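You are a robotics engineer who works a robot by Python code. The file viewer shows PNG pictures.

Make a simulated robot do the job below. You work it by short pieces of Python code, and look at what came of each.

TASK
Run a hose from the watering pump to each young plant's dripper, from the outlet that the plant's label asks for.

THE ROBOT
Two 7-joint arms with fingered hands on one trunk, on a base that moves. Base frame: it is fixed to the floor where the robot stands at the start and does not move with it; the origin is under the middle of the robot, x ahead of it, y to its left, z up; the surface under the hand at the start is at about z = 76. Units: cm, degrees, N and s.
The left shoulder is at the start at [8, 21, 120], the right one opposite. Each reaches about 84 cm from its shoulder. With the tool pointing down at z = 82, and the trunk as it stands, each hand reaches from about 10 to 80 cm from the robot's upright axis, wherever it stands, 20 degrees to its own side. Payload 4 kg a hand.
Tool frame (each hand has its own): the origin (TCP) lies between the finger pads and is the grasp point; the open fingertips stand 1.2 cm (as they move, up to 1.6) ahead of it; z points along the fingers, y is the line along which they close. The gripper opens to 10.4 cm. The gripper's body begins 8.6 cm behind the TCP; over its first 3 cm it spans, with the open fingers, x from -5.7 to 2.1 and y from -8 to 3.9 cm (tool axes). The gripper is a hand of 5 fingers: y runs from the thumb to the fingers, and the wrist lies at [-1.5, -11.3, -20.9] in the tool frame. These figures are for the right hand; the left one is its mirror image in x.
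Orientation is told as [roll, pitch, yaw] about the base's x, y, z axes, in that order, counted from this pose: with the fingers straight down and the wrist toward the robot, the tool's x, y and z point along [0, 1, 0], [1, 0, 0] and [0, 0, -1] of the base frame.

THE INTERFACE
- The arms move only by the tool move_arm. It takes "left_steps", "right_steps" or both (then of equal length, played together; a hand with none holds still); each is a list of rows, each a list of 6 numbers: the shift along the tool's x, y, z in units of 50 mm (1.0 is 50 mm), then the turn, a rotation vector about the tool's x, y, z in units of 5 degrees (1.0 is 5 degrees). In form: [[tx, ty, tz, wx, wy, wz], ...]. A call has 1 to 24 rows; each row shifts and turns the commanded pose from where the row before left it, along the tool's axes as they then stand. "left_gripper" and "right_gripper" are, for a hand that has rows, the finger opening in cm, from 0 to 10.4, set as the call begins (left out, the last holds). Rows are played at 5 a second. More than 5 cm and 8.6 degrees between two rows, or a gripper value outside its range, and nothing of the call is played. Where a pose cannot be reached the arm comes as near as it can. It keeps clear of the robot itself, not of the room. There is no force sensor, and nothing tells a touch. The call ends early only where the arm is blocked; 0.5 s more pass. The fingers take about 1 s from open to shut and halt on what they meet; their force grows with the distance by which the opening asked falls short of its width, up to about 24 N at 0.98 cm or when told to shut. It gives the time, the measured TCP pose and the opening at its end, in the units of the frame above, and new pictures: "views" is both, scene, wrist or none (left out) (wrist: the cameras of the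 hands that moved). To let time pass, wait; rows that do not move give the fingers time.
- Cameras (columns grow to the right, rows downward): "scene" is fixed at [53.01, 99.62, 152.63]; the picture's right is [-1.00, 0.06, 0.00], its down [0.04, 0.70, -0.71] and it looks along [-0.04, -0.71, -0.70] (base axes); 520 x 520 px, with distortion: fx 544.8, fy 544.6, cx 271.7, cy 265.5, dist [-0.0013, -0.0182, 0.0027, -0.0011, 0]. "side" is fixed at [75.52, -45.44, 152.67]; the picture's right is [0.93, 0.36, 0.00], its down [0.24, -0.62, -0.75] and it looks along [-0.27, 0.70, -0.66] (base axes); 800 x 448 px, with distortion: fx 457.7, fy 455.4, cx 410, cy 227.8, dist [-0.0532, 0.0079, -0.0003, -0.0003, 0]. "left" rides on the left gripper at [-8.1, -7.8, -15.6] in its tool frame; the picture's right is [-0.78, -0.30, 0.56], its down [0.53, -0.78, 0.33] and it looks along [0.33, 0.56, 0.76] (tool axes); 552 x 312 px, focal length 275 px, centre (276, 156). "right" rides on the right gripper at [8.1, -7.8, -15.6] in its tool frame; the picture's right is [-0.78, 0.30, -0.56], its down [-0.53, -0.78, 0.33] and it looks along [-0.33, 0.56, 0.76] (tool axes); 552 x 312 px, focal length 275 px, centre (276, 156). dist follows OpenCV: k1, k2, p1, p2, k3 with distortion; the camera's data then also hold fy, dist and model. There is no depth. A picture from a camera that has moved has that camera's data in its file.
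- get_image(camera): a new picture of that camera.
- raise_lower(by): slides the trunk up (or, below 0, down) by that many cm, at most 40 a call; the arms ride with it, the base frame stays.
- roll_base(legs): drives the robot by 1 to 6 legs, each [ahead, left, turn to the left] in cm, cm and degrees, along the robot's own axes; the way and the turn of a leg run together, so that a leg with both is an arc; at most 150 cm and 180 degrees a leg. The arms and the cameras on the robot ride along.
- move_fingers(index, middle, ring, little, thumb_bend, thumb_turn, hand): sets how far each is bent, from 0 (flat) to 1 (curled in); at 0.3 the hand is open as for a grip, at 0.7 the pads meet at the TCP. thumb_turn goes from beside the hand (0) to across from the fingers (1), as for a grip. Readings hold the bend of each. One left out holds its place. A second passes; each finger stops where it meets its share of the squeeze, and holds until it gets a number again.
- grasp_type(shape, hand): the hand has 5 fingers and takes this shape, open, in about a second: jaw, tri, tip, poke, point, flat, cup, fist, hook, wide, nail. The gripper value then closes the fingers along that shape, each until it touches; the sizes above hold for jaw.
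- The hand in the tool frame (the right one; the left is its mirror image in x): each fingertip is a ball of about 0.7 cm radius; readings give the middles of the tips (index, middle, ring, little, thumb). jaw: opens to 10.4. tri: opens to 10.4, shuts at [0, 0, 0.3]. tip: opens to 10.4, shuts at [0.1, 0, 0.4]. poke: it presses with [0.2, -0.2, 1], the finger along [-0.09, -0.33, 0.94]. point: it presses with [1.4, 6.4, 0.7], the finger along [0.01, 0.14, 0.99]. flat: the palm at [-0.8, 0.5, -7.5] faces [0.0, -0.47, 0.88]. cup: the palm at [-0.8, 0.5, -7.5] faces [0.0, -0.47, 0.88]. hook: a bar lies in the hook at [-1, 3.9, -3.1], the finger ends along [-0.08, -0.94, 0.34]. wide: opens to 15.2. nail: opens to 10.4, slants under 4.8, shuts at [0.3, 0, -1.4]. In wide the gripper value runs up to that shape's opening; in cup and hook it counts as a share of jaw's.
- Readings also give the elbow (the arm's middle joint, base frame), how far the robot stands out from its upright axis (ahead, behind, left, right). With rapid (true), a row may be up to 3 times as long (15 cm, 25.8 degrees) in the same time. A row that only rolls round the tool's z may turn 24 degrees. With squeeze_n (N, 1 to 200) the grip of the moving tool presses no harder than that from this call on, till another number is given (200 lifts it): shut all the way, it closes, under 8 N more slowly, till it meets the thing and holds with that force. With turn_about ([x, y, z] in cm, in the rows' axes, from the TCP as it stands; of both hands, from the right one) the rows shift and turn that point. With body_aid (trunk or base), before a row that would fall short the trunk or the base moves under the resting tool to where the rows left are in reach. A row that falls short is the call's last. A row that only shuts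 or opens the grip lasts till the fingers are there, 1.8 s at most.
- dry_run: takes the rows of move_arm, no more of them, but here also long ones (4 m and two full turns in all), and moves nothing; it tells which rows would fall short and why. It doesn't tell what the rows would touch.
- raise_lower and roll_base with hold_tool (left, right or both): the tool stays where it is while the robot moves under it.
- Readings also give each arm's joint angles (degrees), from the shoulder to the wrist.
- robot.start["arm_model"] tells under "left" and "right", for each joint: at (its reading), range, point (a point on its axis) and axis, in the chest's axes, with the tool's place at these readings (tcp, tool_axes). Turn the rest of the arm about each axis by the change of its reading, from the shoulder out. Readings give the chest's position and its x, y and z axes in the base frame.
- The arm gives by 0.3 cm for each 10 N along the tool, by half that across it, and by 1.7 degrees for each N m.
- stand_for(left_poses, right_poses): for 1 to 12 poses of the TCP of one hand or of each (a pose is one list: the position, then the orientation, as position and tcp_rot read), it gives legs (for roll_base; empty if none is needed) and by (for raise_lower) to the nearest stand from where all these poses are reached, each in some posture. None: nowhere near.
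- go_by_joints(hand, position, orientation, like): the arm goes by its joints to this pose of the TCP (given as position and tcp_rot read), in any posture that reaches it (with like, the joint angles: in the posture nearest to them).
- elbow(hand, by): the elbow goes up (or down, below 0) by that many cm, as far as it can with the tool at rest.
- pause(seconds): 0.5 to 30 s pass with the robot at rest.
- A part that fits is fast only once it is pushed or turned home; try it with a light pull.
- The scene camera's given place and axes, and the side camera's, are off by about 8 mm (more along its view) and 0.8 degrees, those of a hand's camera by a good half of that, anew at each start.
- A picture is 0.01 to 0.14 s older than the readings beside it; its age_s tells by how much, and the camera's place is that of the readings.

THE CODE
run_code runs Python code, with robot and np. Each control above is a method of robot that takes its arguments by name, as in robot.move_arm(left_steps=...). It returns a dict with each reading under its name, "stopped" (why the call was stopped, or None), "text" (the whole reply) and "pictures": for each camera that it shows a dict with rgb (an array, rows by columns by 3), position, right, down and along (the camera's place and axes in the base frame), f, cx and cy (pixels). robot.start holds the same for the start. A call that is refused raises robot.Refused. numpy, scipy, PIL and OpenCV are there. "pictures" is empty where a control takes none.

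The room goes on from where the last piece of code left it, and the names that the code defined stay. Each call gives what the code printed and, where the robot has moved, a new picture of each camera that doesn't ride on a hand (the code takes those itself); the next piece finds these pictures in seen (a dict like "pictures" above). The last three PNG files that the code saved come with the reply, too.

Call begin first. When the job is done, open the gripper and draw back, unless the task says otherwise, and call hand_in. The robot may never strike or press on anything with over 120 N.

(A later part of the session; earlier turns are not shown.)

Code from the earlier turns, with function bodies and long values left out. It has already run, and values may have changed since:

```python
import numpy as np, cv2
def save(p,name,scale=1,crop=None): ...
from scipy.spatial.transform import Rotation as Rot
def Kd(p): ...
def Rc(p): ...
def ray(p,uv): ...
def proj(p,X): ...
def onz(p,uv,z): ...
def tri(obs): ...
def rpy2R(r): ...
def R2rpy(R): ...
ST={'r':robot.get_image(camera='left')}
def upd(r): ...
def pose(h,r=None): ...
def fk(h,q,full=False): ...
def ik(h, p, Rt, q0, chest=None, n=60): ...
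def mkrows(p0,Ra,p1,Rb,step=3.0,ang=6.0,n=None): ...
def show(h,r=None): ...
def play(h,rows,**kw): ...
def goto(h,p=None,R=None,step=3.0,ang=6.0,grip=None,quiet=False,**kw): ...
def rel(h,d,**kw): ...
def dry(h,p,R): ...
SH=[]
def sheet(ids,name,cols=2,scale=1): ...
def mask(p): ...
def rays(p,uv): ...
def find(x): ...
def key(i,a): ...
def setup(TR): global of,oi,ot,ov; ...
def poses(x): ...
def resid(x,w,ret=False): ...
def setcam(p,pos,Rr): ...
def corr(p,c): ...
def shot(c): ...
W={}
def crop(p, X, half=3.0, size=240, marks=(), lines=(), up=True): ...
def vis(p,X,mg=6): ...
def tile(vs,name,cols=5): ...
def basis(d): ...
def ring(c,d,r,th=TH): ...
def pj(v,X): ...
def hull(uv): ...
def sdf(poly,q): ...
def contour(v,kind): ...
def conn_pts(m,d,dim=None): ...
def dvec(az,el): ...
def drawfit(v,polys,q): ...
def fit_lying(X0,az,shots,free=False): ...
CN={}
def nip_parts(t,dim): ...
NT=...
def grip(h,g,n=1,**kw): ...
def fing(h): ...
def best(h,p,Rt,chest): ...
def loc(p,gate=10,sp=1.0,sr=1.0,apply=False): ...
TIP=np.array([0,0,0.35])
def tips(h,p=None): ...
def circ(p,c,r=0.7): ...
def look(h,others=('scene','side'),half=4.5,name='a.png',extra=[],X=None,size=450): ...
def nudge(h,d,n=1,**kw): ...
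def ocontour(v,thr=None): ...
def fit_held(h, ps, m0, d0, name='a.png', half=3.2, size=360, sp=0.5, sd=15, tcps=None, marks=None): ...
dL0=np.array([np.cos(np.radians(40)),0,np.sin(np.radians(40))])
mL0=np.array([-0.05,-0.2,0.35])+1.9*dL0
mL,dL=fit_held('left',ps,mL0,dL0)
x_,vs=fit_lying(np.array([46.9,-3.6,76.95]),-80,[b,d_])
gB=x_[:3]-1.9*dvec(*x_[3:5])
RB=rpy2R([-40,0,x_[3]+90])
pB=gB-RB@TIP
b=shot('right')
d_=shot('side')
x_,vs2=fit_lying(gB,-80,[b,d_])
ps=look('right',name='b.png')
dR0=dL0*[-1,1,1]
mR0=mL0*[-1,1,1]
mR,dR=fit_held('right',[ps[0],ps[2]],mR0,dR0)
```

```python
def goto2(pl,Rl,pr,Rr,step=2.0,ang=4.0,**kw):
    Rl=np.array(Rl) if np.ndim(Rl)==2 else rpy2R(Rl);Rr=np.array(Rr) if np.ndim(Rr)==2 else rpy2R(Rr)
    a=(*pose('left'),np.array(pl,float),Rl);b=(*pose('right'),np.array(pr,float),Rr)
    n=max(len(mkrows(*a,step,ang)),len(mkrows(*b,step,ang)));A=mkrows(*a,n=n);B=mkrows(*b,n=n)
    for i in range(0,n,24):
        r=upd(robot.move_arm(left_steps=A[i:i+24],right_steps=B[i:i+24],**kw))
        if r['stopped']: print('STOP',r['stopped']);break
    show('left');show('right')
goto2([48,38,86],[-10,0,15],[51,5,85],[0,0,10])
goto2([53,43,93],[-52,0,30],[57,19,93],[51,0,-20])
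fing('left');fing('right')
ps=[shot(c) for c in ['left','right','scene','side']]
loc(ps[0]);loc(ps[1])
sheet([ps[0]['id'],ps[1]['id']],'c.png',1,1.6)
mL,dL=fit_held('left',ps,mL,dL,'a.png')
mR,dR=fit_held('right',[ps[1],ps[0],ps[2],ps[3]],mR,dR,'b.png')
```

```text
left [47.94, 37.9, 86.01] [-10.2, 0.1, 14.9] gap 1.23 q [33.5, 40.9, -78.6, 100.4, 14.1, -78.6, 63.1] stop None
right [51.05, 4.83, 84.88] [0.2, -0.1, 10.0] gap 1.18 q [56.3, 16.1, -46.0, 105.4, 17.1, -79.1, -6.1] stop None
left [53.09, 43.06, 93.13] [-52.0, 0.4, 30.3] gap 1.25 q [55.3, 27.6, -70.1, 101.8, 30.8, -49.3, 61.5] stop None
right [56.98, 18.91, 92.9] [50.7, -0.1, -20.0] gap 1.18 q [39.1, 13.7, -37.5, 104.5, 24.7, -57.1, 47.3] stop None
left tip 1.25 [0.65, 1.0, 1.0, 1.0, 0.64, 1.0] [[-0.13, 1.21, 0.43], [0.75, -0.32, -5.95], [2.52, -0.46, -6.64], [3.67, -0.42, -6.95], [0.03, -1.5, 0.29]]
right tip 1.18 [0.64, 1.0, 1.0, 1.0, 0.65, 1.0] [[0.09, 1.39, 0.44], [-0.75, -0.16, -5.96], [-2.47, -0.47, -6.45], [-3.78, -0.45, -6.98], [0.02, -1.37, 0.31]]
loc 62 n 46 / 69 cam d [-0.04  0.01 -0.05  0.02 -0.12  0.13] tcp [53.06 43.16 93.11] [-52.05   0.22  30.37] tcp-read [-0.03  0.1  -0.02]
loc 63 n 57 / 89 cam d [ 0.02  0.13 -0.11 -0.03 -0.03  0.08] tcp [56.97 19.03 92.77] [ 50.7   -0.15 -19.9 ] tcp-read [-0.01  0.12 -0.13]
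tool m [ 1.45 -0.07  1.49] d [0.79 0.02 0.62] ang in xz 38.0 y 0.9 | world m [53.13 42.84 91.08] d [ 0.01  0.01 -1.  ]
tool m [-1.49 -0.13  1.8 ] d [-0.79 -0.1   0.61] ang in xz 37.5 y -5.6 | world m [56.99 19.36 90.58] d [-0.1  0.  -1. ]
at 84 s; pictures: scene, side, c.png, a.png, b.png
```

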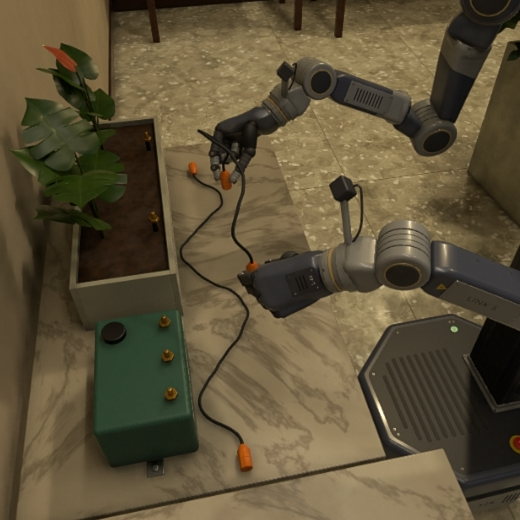

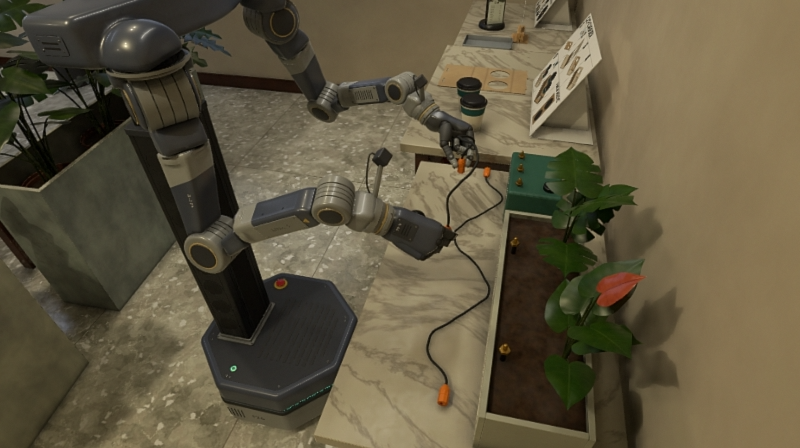

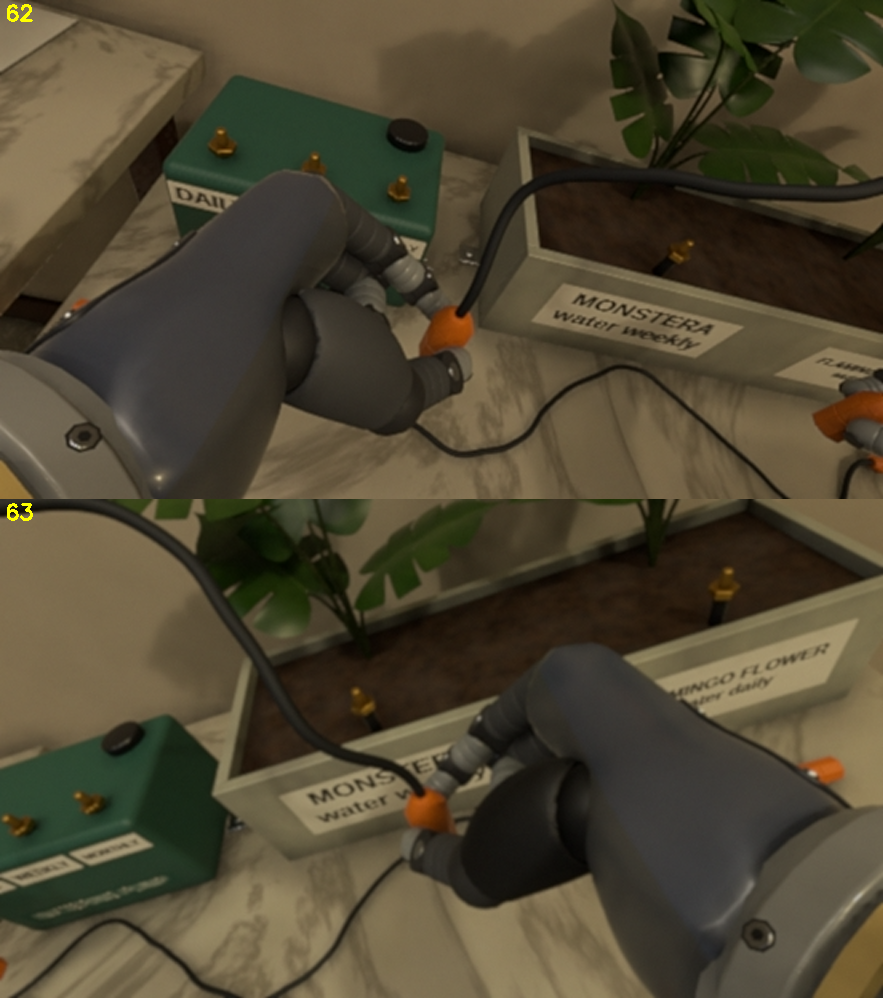

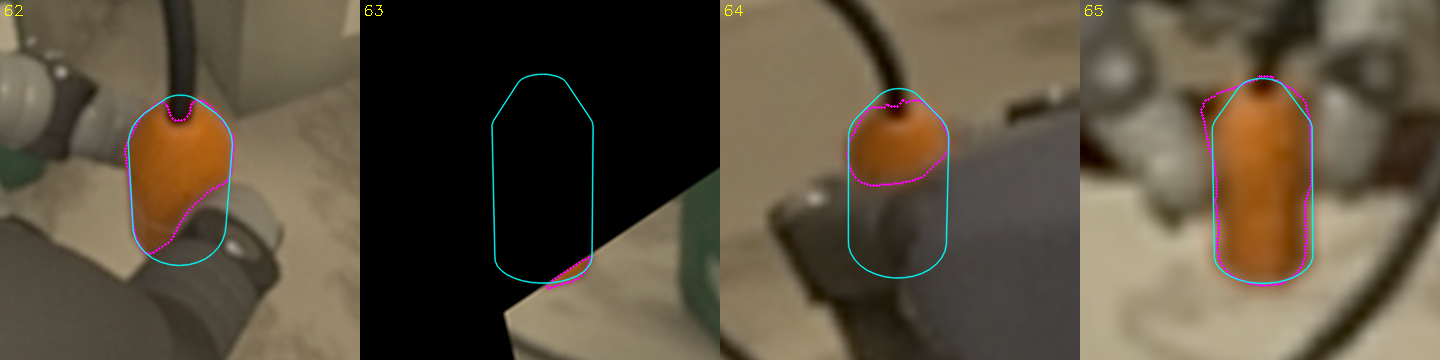

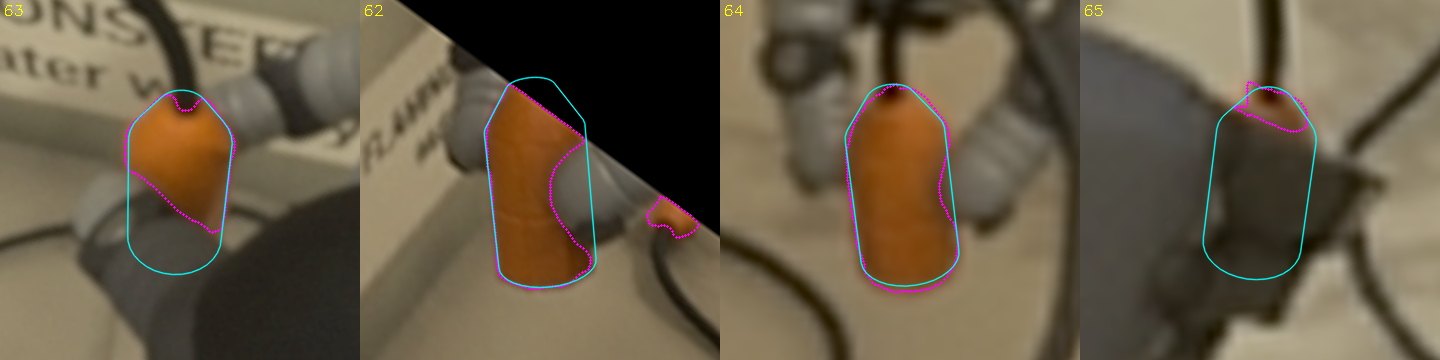

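```python
def upright(Rn,d):
    v=Rn@d;ax=np.cross(v,[0,0,-1.]);s=np.linalg.norm(ax)
    return Rot.from_rotvec(ax/s*np.arcsin(min(s,1))).as_matrix()@Rn if s>1e-9 else Rn
RL=upright(rpy2R([-52,0,30]),dL);RR_=upright(rpy2R([52,0,-15]),dR)
pl=NT['weekly']+[0,0,2]-RL@mL;pr=NT['dmon']+[0,0,2]-RR_@mR
print(pl,R2rpy(RL),pr,R2rpy(RR_));print(dry('left',pl,RL)[:200]);print(dry('right',pr,RR_)[:200])
goto2(pl+[-3,-1,1.5],RL,pr+[-3,0,1.5],RR_)
goto2(pl,RL,pr,RR_,step=1.2)
def look4(side='both'):
    global mL,dL,mR,dR
    ps=[shot(c) for c in ['left','right','scene','side']]
    loc(ps[0],sp=0.08,sr=0.12,apply=True);loc(ps[1],sp=0.08,sr=0.12,apply=True)
    return ps
ps=look4()
sheet([ps[0]['id'],ps[1]['id']],'c.png',1,1.6)
mL,dL=fit_held('left',ps,mL,dL,'a.png')
mR,dR=fit_held('right',[ps[1],ps[0],ps[2],ps[3]],mR,dR,'b.png');print(NT)
```

```text
[65.57 54.35 93.24] [-52.03   0.9   30.  ] [69.74 24.92 94.53] [ 52.48  -5.55 -15.02]
every row is in reach
left fingertips at the last pose, as now bent (base frame): [[66.8, 54.6, 93.0], [62.8, 58.7, 96.2], [61.9, 60.0, 95.3], [61.3, 60.9, 94.6], [64.4, 53.4, 93.0]]
every row is in reach
right fingertips at the last pose, as now bent (base frame): [[71.2, 25.0, 94.6], [68.0, 20.2, 97.6], [67.4, 18.8, 96.5], [67.1, 17.7, 95.9], [68.5, 25.6, 94.3]]
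left [62.39, 53.44, 94.58] [-51.9, 0.6, 29.9] gap 1.21 q [46.0, 49.2, -60.6, 74.5, 59.1, -42.3, 46.0] stop None
right [66.78, 25.17, 96.13] [52.4, -5.6, -15.3] gap 1.18 q [26.3, 35.1, -38.6, 82.8, 28.8, -45.3, 54.1] stop None
left [65.72, 54.27, 93.42] [-51.9, 0.7, 29.8] gap 1.21 q [40.5, 53.0, -59.6, 63.7, 65.6, -38.3, 40.1] stop None
right [69.85, 24.56, 94.43] [52.8, -5.4, -14.9] gap 1.18 q [25.1, 38.9, -38.3, 73.3, 35.0, -39.9, 49.0] stop None
loc 66 n 2 / 8 cam d [ 0.03 -0.   -0.    0.02 -0.    0.04] tcp [65.76 54.36 93.41] [-51.89   0.74  29.9 ] tcp-read [ 0.04  0.09 -0.01]
loc 67 n 5 / 13 cam d [ 0.02  0.07 -0.07  0.03  0.04  0.05] tcp [69.86 24.69 94.3 ] [ 52.84  -5.38 -14.81] tcp-read [ 0.01  0.13 -0.13]
tool m [ 1.3  -0.1   1.32] d [0.79 0.02 0.61] ang in xz 37.9 y 1.1 | world m [65.77 54.1  91.58] d [ 0.    0.01 -1.  ]
tool m [-1.28  0.11  1.55] d [-0.8   0.06  0.6 ] ang in xz 36.7 y 3.2 | world m [70.26 25.06 92.36] d [ 0.14 -0.05 -0.99]
{'daily': array([64.7 , 60.19, 89.18]), 'weekly': array([65.62, 54.05, 89.18]), 'dmon': array([69.96, 25.4 , 90.26]), 'dfla': array([73.72, -0.36, 90.23])}
at 87 s; pictures: scene, side, c.png, a.png, b.png
```

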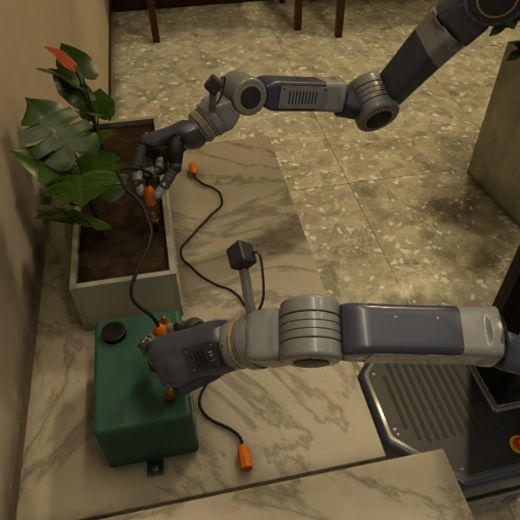

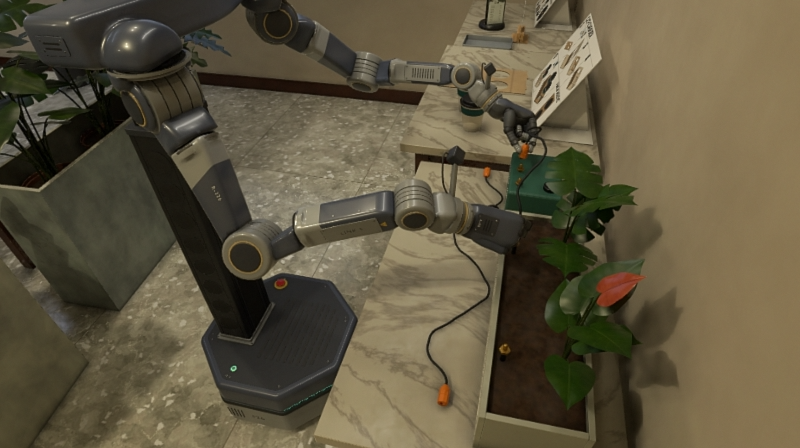

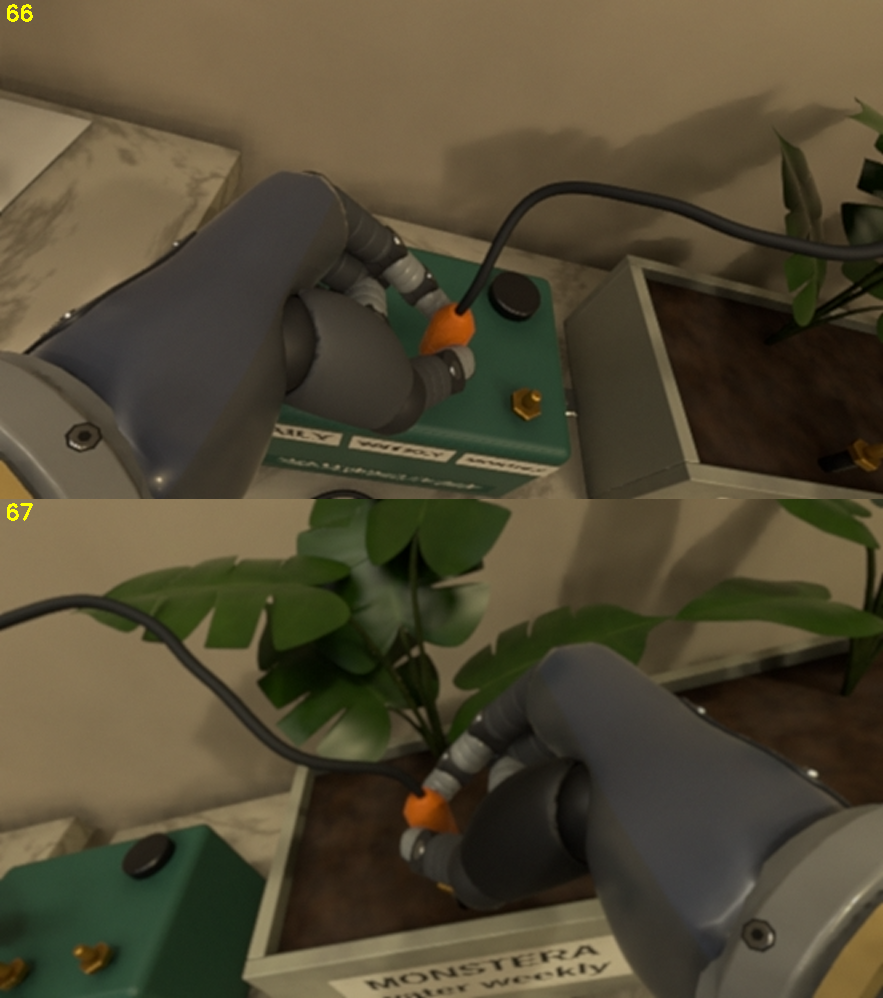

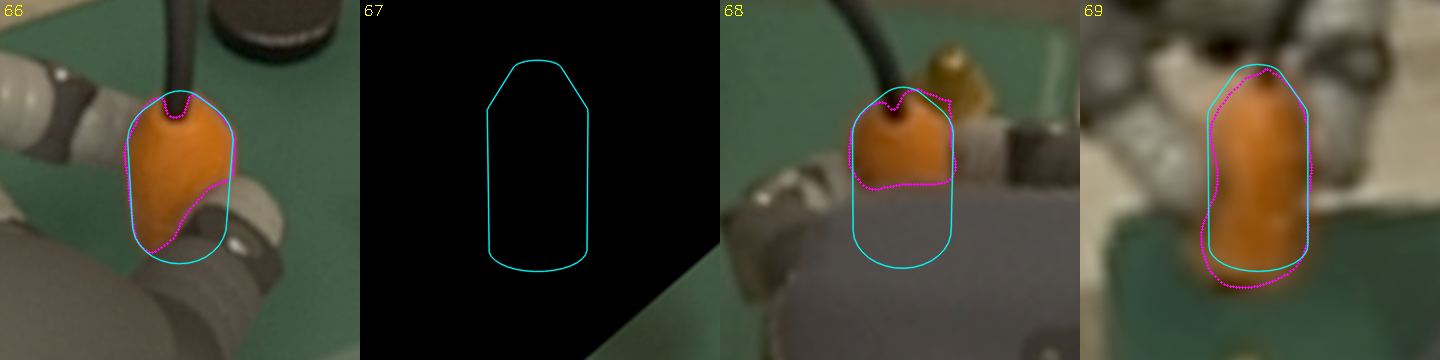

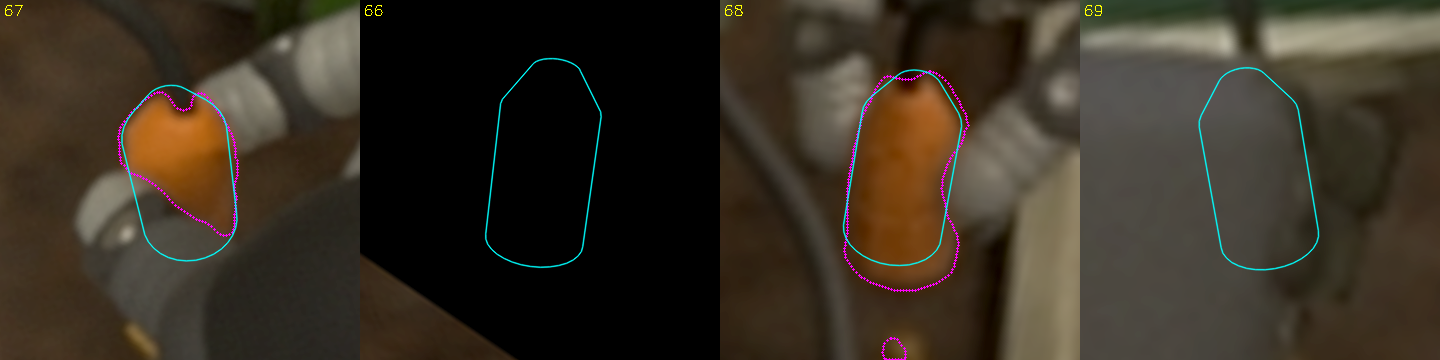

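```python
def ocontour(v,thr=None):
    im=cv2.GaussianBlur(v['rgb'].astype('f4'),(0,0),1.0);r,g=im[...,0],im[...,1]
    core=((r-g)>0.38*r)&((r-g)>22)
    if core.sum()<50: return np.zeros((0,2))
    li=(im/255)**2.2;s=li[...,0]-1.35*li[...,1]
    k=v['rgb'].shape[0]/30;px=v['f']/SH[v['id']]['f']
    er=int(2*px)|1
    cf=cv2.erode(core.astype('u1'),np.ones((er,er))).astype('f4');of_=1-cv2.dilate(core.astype('u1'),np.ones((int(3*px)|1,)*2)).astype('f4')
    fg=cv2.GaussianBlur(s*cf,(0,0),k)/(cv2.GaussianBlur(cf,(0,0),k)+1e-6);bg=cv2.GaussianBlur(s*of_,(0,0),k)/(cv2.GaussianBlur(of_,(0,0),k)+1e-6)
    m=((s>(fg+bg)/2)&(of_<0.5)&(cv2.GaussianBlur(cf,(0,0),k)>0.005)).astype('u1')
    cs,_=cv2.findContours(m,cv2.RETR_EXTERNAL,cv2.CHAIN_APPROX_NONE)
    cs=[c for c in cs if len(c)>40]
    if not cs: return np.zeros((0,2))
    n=m.shape[0];return max(cs,key=lambda c:cv2.pointPolygonTest(c,(n/2,n/2),True))[::3,0].astype(float)
_c=contour
def contour(v,kind): return ocontour(v) if kind=='o' else _c(v,kind)
for k,az,ids in [('shortA',100,[0,2,4,10,13,32]),('shortB',-85,[1,3,5,18,22,35]),('longA',95,[0,1,2,6,13,12]),('longB',-85,[1,5,14,15,16,18,22,35])]:
    x_,vs=fit_lying(W[k],az,[SH[i] for i in ids],True);print(k,x_)
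DIM=[0.84,2.66,3.45,0.40]
mL=np.array([1.45,-0.07,1.49]);dL=np.array([0.79,0.02,0.62]);mR=np.array([-1.49,-0.13,1.8]);dR=np.array([-0.79,-0.1,0.61])
tl=[SH[62]['tcp2']]*3+[SH[66]['tcp2']]*2
mL,dL=fit_held('left',[SH[i] for i in (62,64,65,66,68)],mL,dL,'a.png',tcps=tl,size=300)
tr_=[SH[63]['tcp2']]*3+[SH[67]['tcp2']]*2
mR,dR=fit_held('right',[SH[i] for i in (63,62,64,67,68)],mR,dR,'b.png',tcps=tr_,size=300)
ND=[0.36,1.22,0.86,0.5,37]
def over(ps,t,m,d,k,half=3.5,size=400):
    out=[];Mw=t[0]+t[1]@m
    for p in ps:
        v=crop(p,Mw+[0,0,0.3],half,size);pl_=[hull(pj(v,t[0]+conn_pts(m,d)@t[1].T))]+[hull(pj(v,a)) for a in nip_parts(NT[k],ND)]
        for p_ in pl_:
            for a,b in zip(p_,np.roll(p_,-1,0)):
                for s in np.arange(0,1,6/max(6,np.linalg.norm(b-a))): cv2.circle(v['im'],tuple(np.round(a+s*(b-a)).astype(int).tolist()),0,(0,255,255),-1)
        out.append(v)
    print(k,'mouth-tip',Mw-NT[k],'d',t[1]@d);return out
tile(over([SH[66],SH[68],SH[69]],SH[66]['tcp2'],mL,dL,'weekly')+over([SH[67],SH[68],SH[66]],SH[67]['tcp2'],mR,dR,'dmon'),'c.png',3)
```

```text
shortA [ 40.93  40.26  76.85 100.12  -3.52   0.85   2.69   3.48   0.37]
shortB [ 48.62  -4.95  76.8  -80.25  -2.26   0.86   2.69   3.48   0.4 ]
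longA [55.08 66.19 77.13 98.32 -0.43  0.83  2.53  3.37  0.44]
longB [ 65.77  -6.84  76.9  -81.19  -1.24   0.84   2.64   3.42   0.41]
tool m [ 1.46 -0.03  1.36] d [0.82 0.03 0.57] ang in xz 35.0 y 1.6 | world m [53.11 42.95 91.15] d [-0.01  0.06 -1.  ]
tool m [-1.52 -0.04  1.74] d [-0.81 -0.07  0.58] ang in xz 35.4 y -4.1 | world m [57.05 19.27 90.6 ] d [-0.09 -0.04 -1.  ]
weekly mouth-tip [0.17 0.13 2.25] d [-0.01  0.06 -1.  ]
dmon mouth-tip [ 0.19 -0.3   1.79] d [ 0.01 -0.04 -1.  ]
at 87 s; pictures: a.png, b.png, c.png
```

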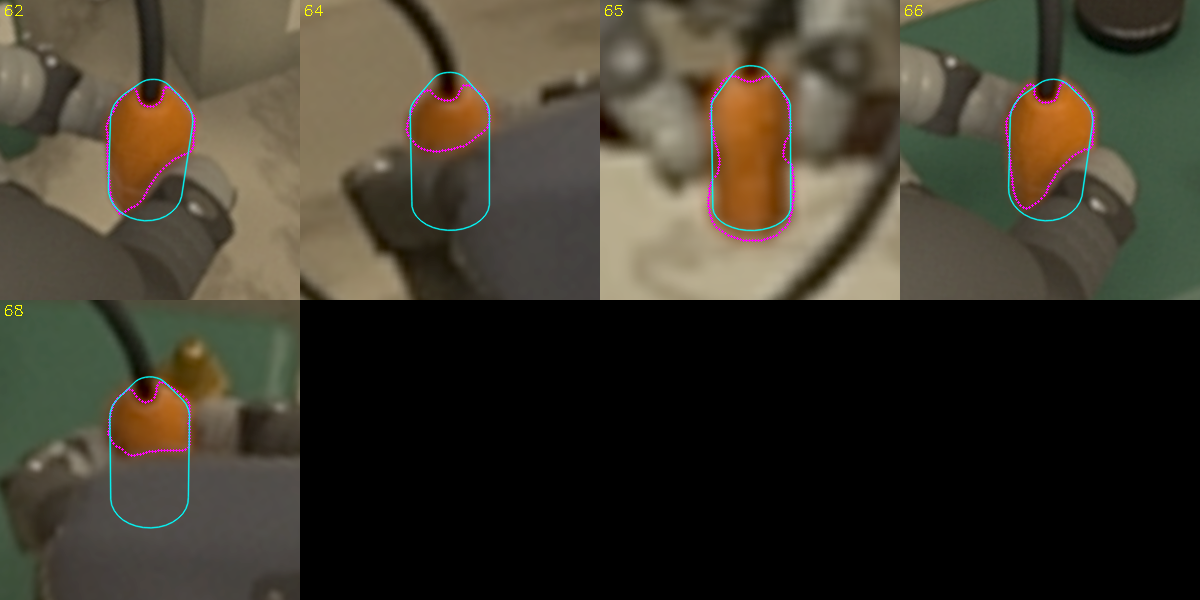

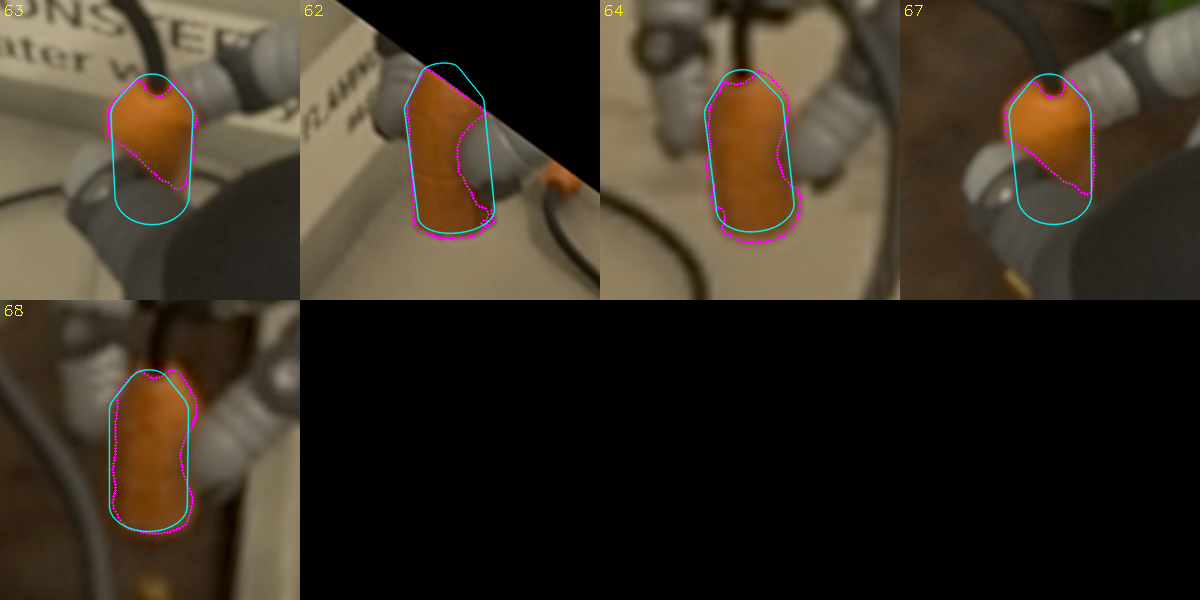

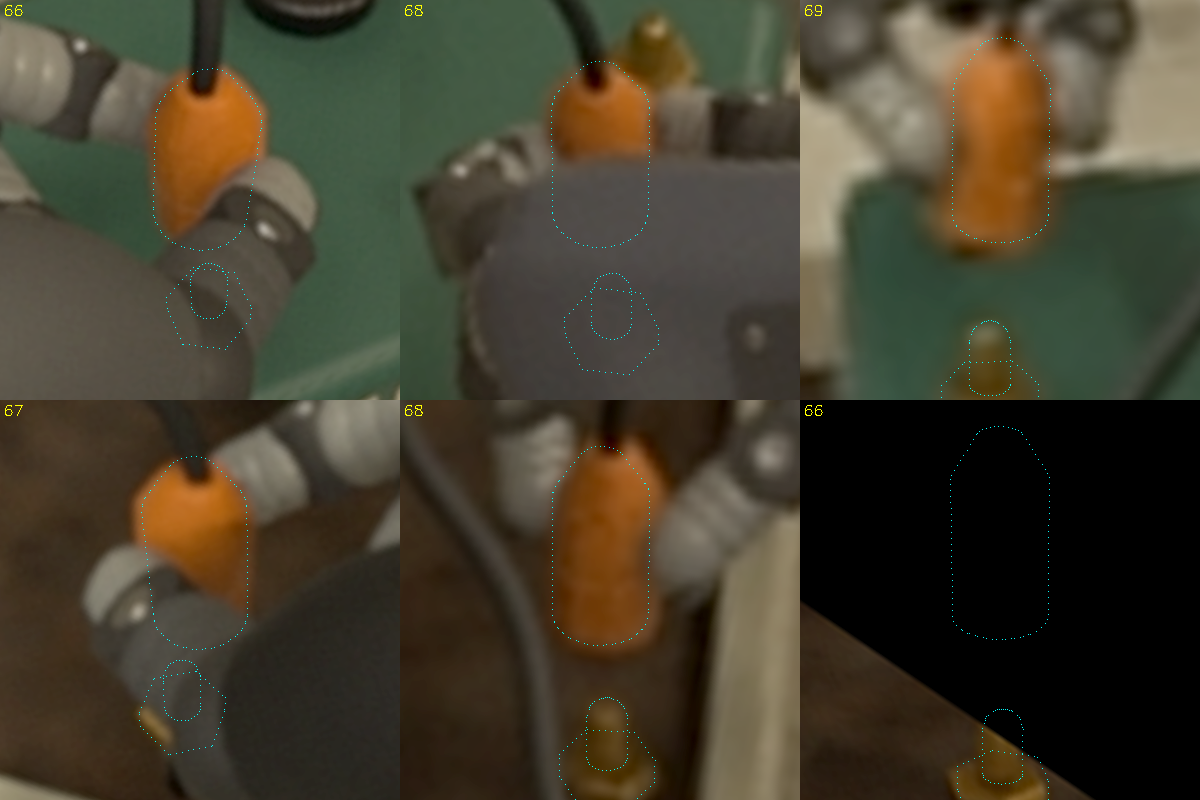

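```python
DIM=[0.86,2.69,3.48,0.40]
def dfrom(a,y,s): a,y=np.radians([a,y]);return np.array([s*np.cos(a)*np.cos(y),np.sin(y),np.sin(a)*np.cos(y)])
mL=np.array([1.47,-0.05,1.45]);dL=dfrom(36.8,1.0,1);mR=np.array([-1.5,-0.1,1.78]);dR=dfrom(36.8,-4.5,-1)
def place(h,t,m,d,target,n=2,**kw):
    Rn=upright(t[1],d);rows=mkrows(t[0],t[1],np.array(target)-Rn@m,Rn,n=n);play(h,rows,**kw);show(h)
place('left',SH[66]['tcp2'],mL,dL,NT['weekly']+[0,0,0.5],3)
place('right',SH[67]['tcp2'],mR,dR,NT['dmon']+[0,0,0.5],3)
ps=[shot(c) for c in ['left','right','scene','side']]
tile(over([ps[0],ps[2],ps[3]],ps[0]['tcp2'],mL,dL,'weekly')+over([ps[1],ps[2],ps[0]],ps[1]['tcp2'],mR,dR,'dmon'),'c.png',3)
```

```text
left [65.58, 54.39, 91.63] [-53.2, 1.3, 29.8] gap 1.21 q [40.3, 50.8, -58.9, 61.7, 68.3, -36.5, 35.7] stop None
right [69.77, 25.01, 93.16] [53.1, -4.5, -14.9] gap 1.18 q [24.6, 38.0, -38.3, 72.1, 35.2, -38.7, 48.8] stop None
weekly mouth-tip [-0.01  0.02  0.33] d [-0. -0. -1.]
dmon mouth-tip [0.   0.09 0.57] d [-0. -0. -1.]
at 89 s; pictures: scene, side, c.png
```

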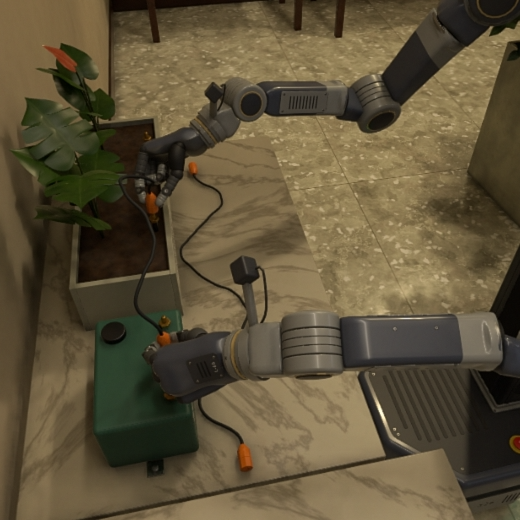

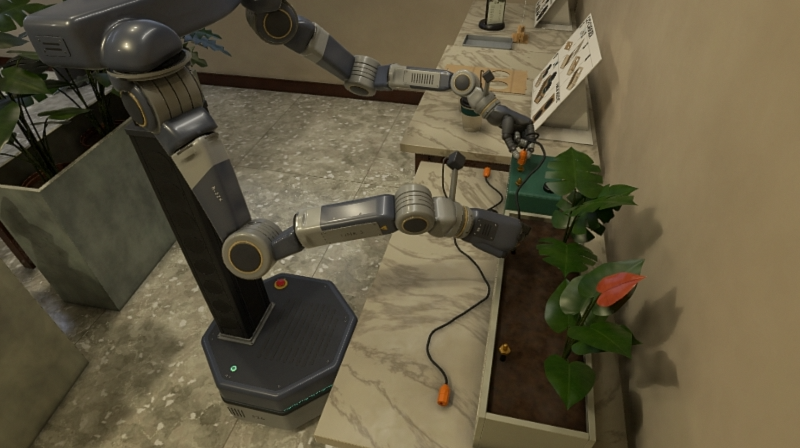

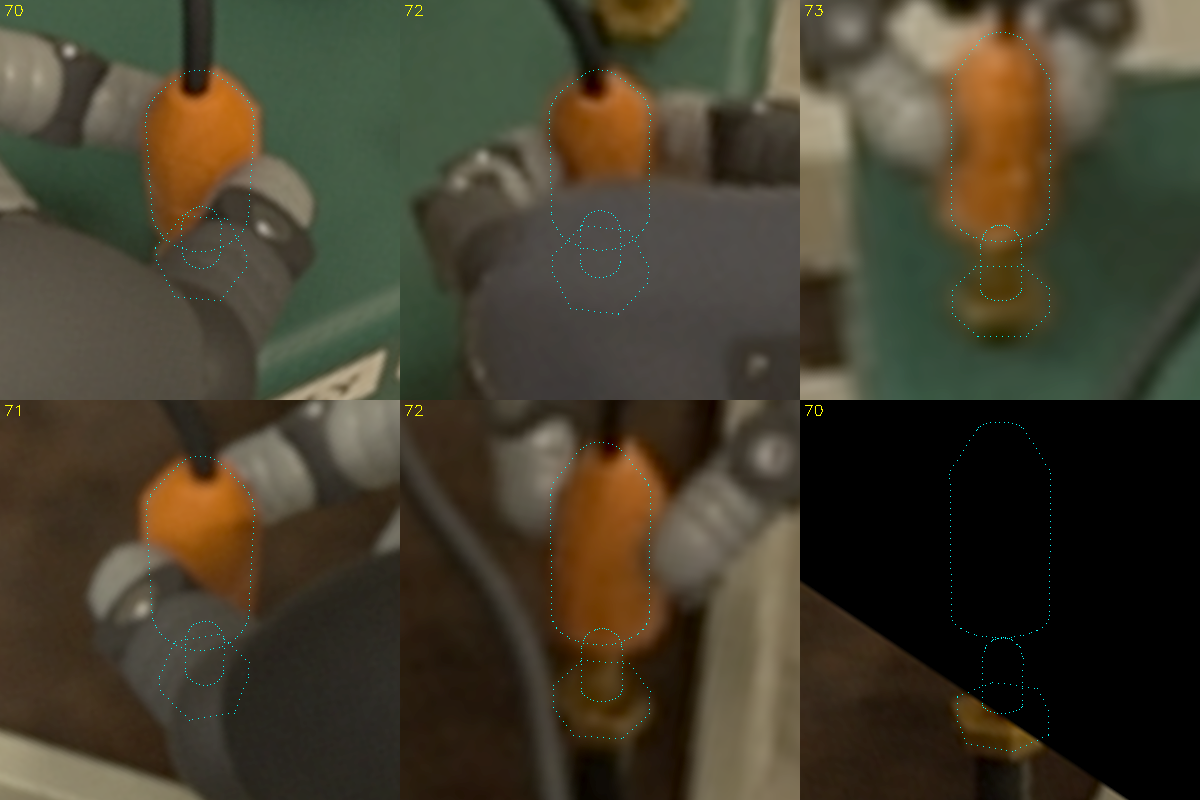

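```python
def push(h,k,m,d,steps,cam,name='c.png',size=300):
    vs=[];vs2=[]
    for s in steps:
        if np.ndim(s)==0: s=[0,0,-s]
        nudge(h,s,max(1,int(np.ceil(np.linalg.norm(s)/0.25))))
        a=shot(h);b=shot(cam);o=over([a,b],a['tcp2'],m,d,k,size=size);vs.append(o[0]);vs2.append(o[1])
        r=ST['r'];print('   gap',r[h+'_finger_gap'],r[h+'_fingertips'][0],r[h+'_fingertips'][4],R2rpy(a['tcp2'][1]))
    tile(vs+vs2,name,len(steps))
push('left','weekly',mL,dL,[0.5,0.4,0.4],'side',size=380)
```

```text
weekly mouth-tip [-0.   -0.1  -0.11] d [-0. -0. -1.]
   gap 1.2 [-0.18, 1.33, 0.43] [-0.05, -1.48, 0.35] [-53.23   1.28  29.82]
weekly mouth-tip [ 0.08  0.   -0.36] d [-0. -0. -1.]
   gap 1.2 [-0.18, 1.33, 0.43] [-0.05, -1.48, 0.35] [-53.26   1.12  29.83]
weekly mouth-tip [-0.01 -0.   -0.67] d [ 0. -0. -1.]
   gap 1.2 [-0.18, 1.33, 0.43] [-0.05, -1.48, 0.35] [-53.41   0.98  29.95]
at 91 s; pictures: scene, side, c.png
```

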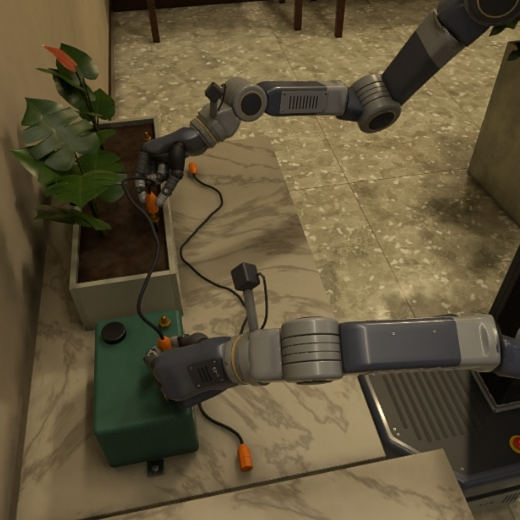

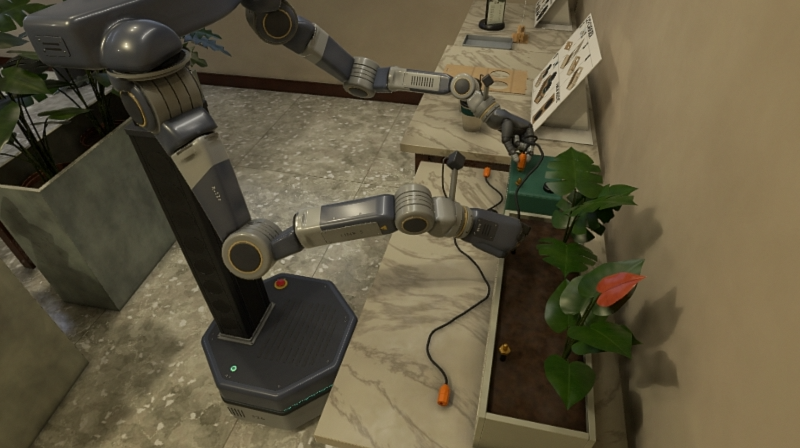

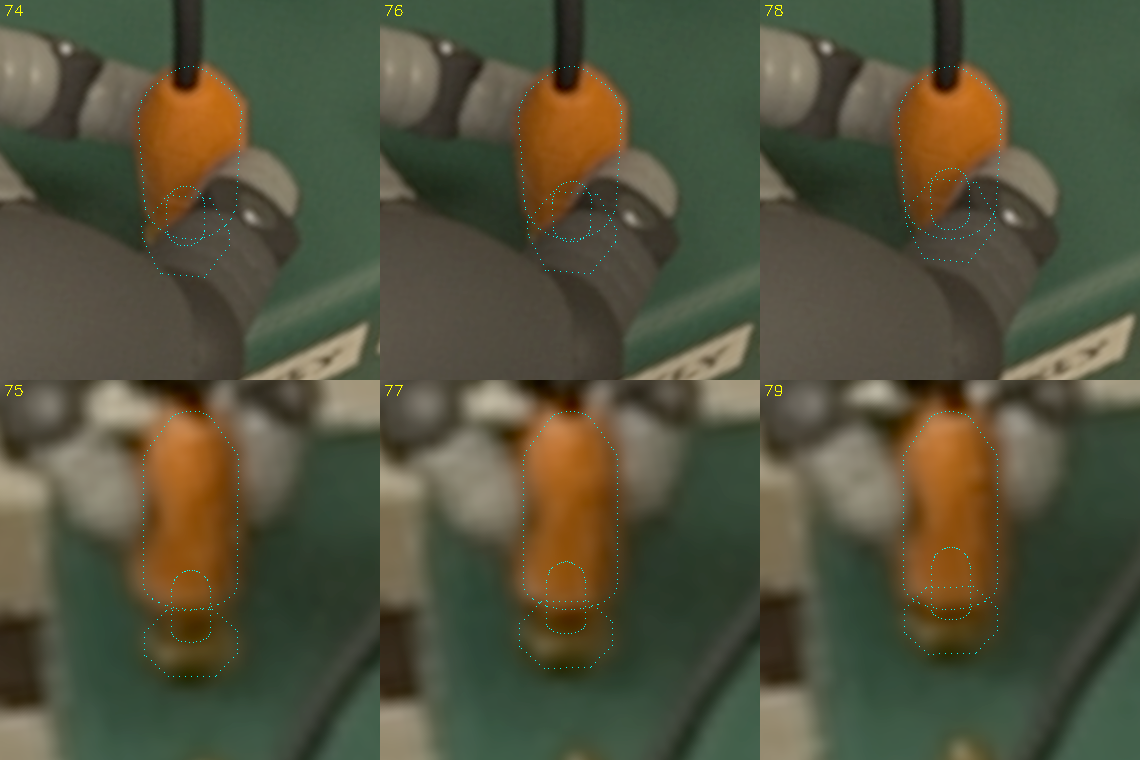

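```python
grip('left',0,1,squeeze_n=24)
push('left','weekly',mL,dL,[0.3,0.3,0.25],'side',size=380)
```

```text
weekly mouth-tip [ 0.02  0.05 -0.84] d [ 0. -0. -1.]
   gap 1.18 [-0.08, 1.19, 0.34] [-0.1, -1.36, 0.32] [-53.5    1.    29.92]
weekly mouth-tip [-0.01  0.01 -0.95] d [ 0.   -0.01 -1.  ]
   gap 1.18 [-0.08, 1.19, 0.34] [-0.06, -1.39, 0.36] [-53.65   0.95  30.03]
weekly mouth-tip [-0.05  0.06 -0.94] d [ 0.01 -0.01 -1.  ]
   gap 1.19 [-0.08, 1.19, 0.34] [-0.06, -1.39, 0.36] [-53.8    0.94  30.11]
at 94 s; pictures: scene, side, c.png
```

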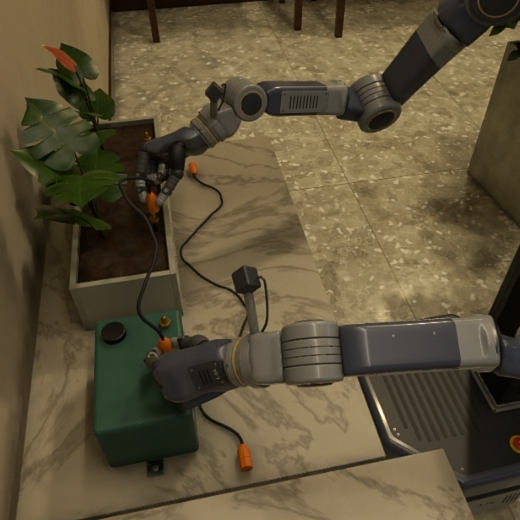

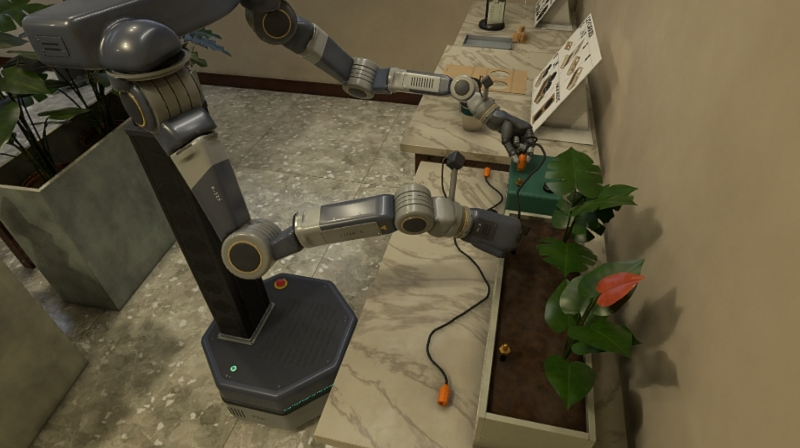

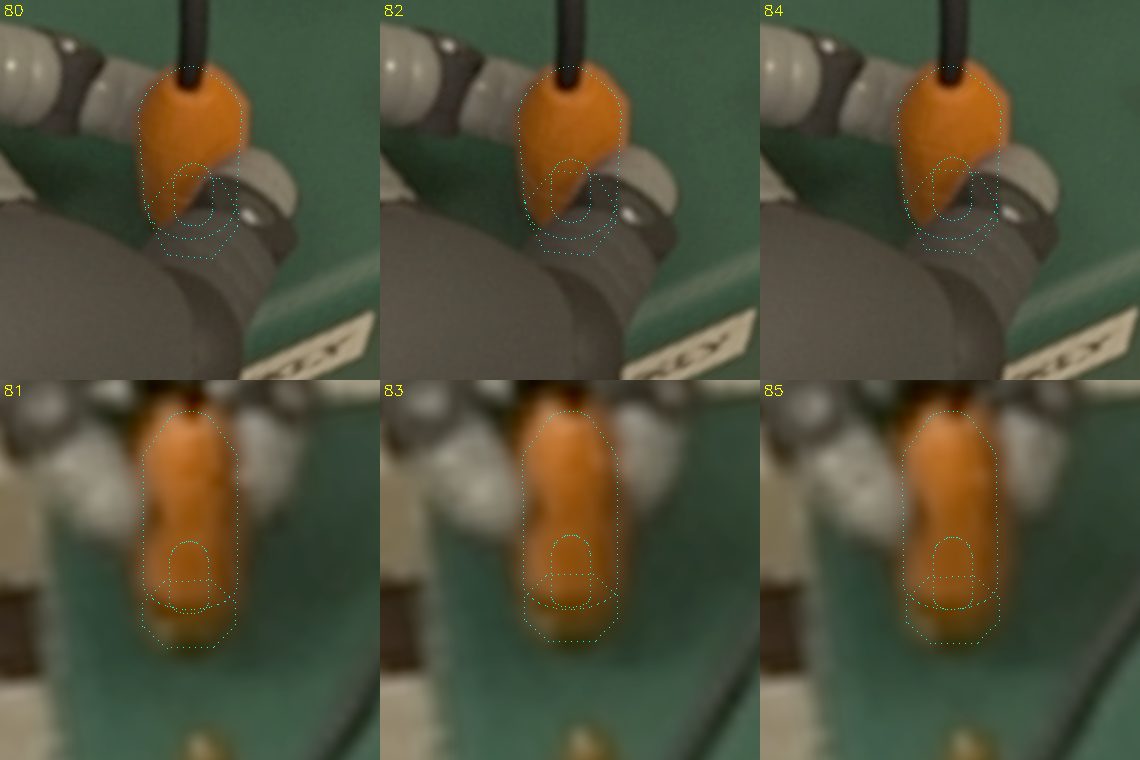

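```python
fing('left')
s1=shot('scene');t=SH[84]['tcp2']
print('daily tip in tool',(NT['daily']-t[0])@t[1])
nudge('left',[0,0,0.7],3);fing('left')
a=shot('left');s2=shot('scene');d2=shot('side')
o=over([a,d2],a['tcp2'],mL,dL,'weekly',size=400)
tile([crop(s1,NT['daily'],5,400),crop(s2,NT['daily'],5,400)]+o,'c.png',2)
```

```text
left tip 1.19 [0.66, 1.0, 1.0, 1.0, 0.64, 1.0] [[-0.08, 1.19, 0.34], [0.75, -0.32, -5.95], [2.52, -0.46, -6.64], [3.67, -0.42, -6.95], [-0.06, -1.39, 0.36]]
daily tip in tool [ 4.05  2.23 -3.73]
left tip 1.14 [0.65, 1.0, 1.0, 1.0, 0.64, 1.0] [[-0.15, 1.26, 0.36], [0.75, -0.32, -5.95], [2.52, -0.46, -6.64], [3.67, -0.42, -6.95], [-0.03, -1.41, 0.25]]
weekly mouth-tip [ 0.01  0.07 -0.95] d [-0.   -0.01 -1.  ]
at 96 s; pictures: scene, side, c.png
```

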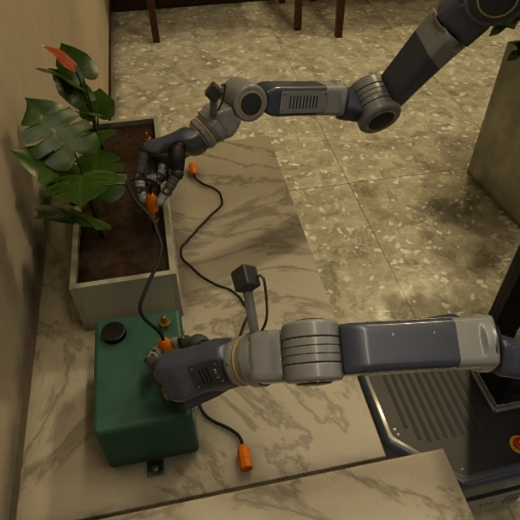

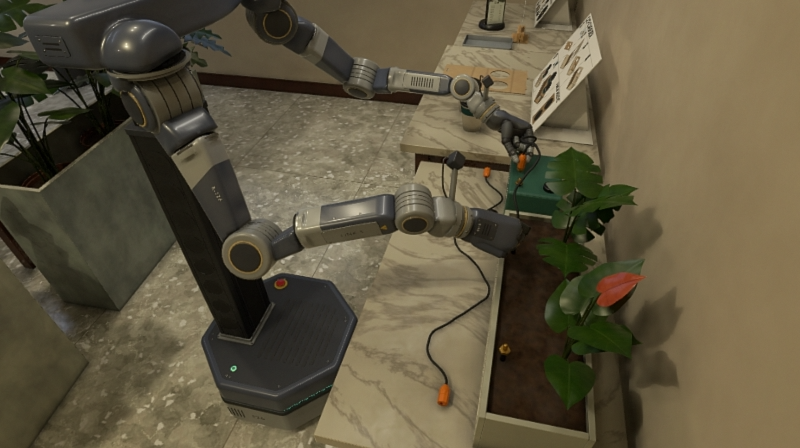

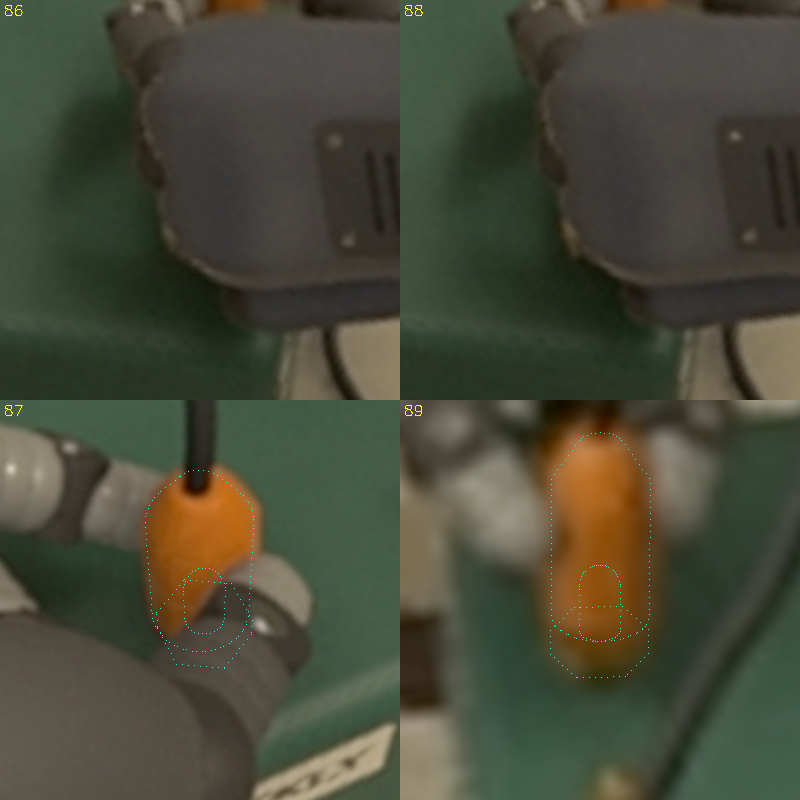

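```python
grip('right',0,1,squeeze_n=24)
push('right','dmon',mR,dR,[[0.1,-0.05,-0.3],0.5,0.4,0.3],'scene',size=340)
```

```text
dmon mouth-tip [ 0.05 -0.    0.35] d [ 0. -0. -1.]
   gap 1.04 [0.24, 1.28, 0.34] [-0.16, -1.28, 0.32] [ 53.11  -4.55 -14.86]
dmon mouth-tip [-0.    0.04 -0.05] d [ 0. -0. -1.]
   gap 0.99 [0.09, 1.23, 0.42] [0.02, -1.51, 0.28] [ 53.08  -4.54 -14.88]
dmon mouth-tip [ 0.07 -0.1  -0.35] d [ 0. -0. -1.]
   gap 1.0 [0.09, 1.23, 0.42] [0.02, -1.51, 0.28] [ 53.21  -4.74 -15.05]
dmon mouth-tip [-0.01 -0.05 -0.76] d [ 0. -0. -1.]
   gap 1.0 [0.09, 1.23, 0.42] [0.12, -1.45, 0.25] [ 53.23  -4.75 -15.03]
at 99 s; pictures: scene, side, c.png
```

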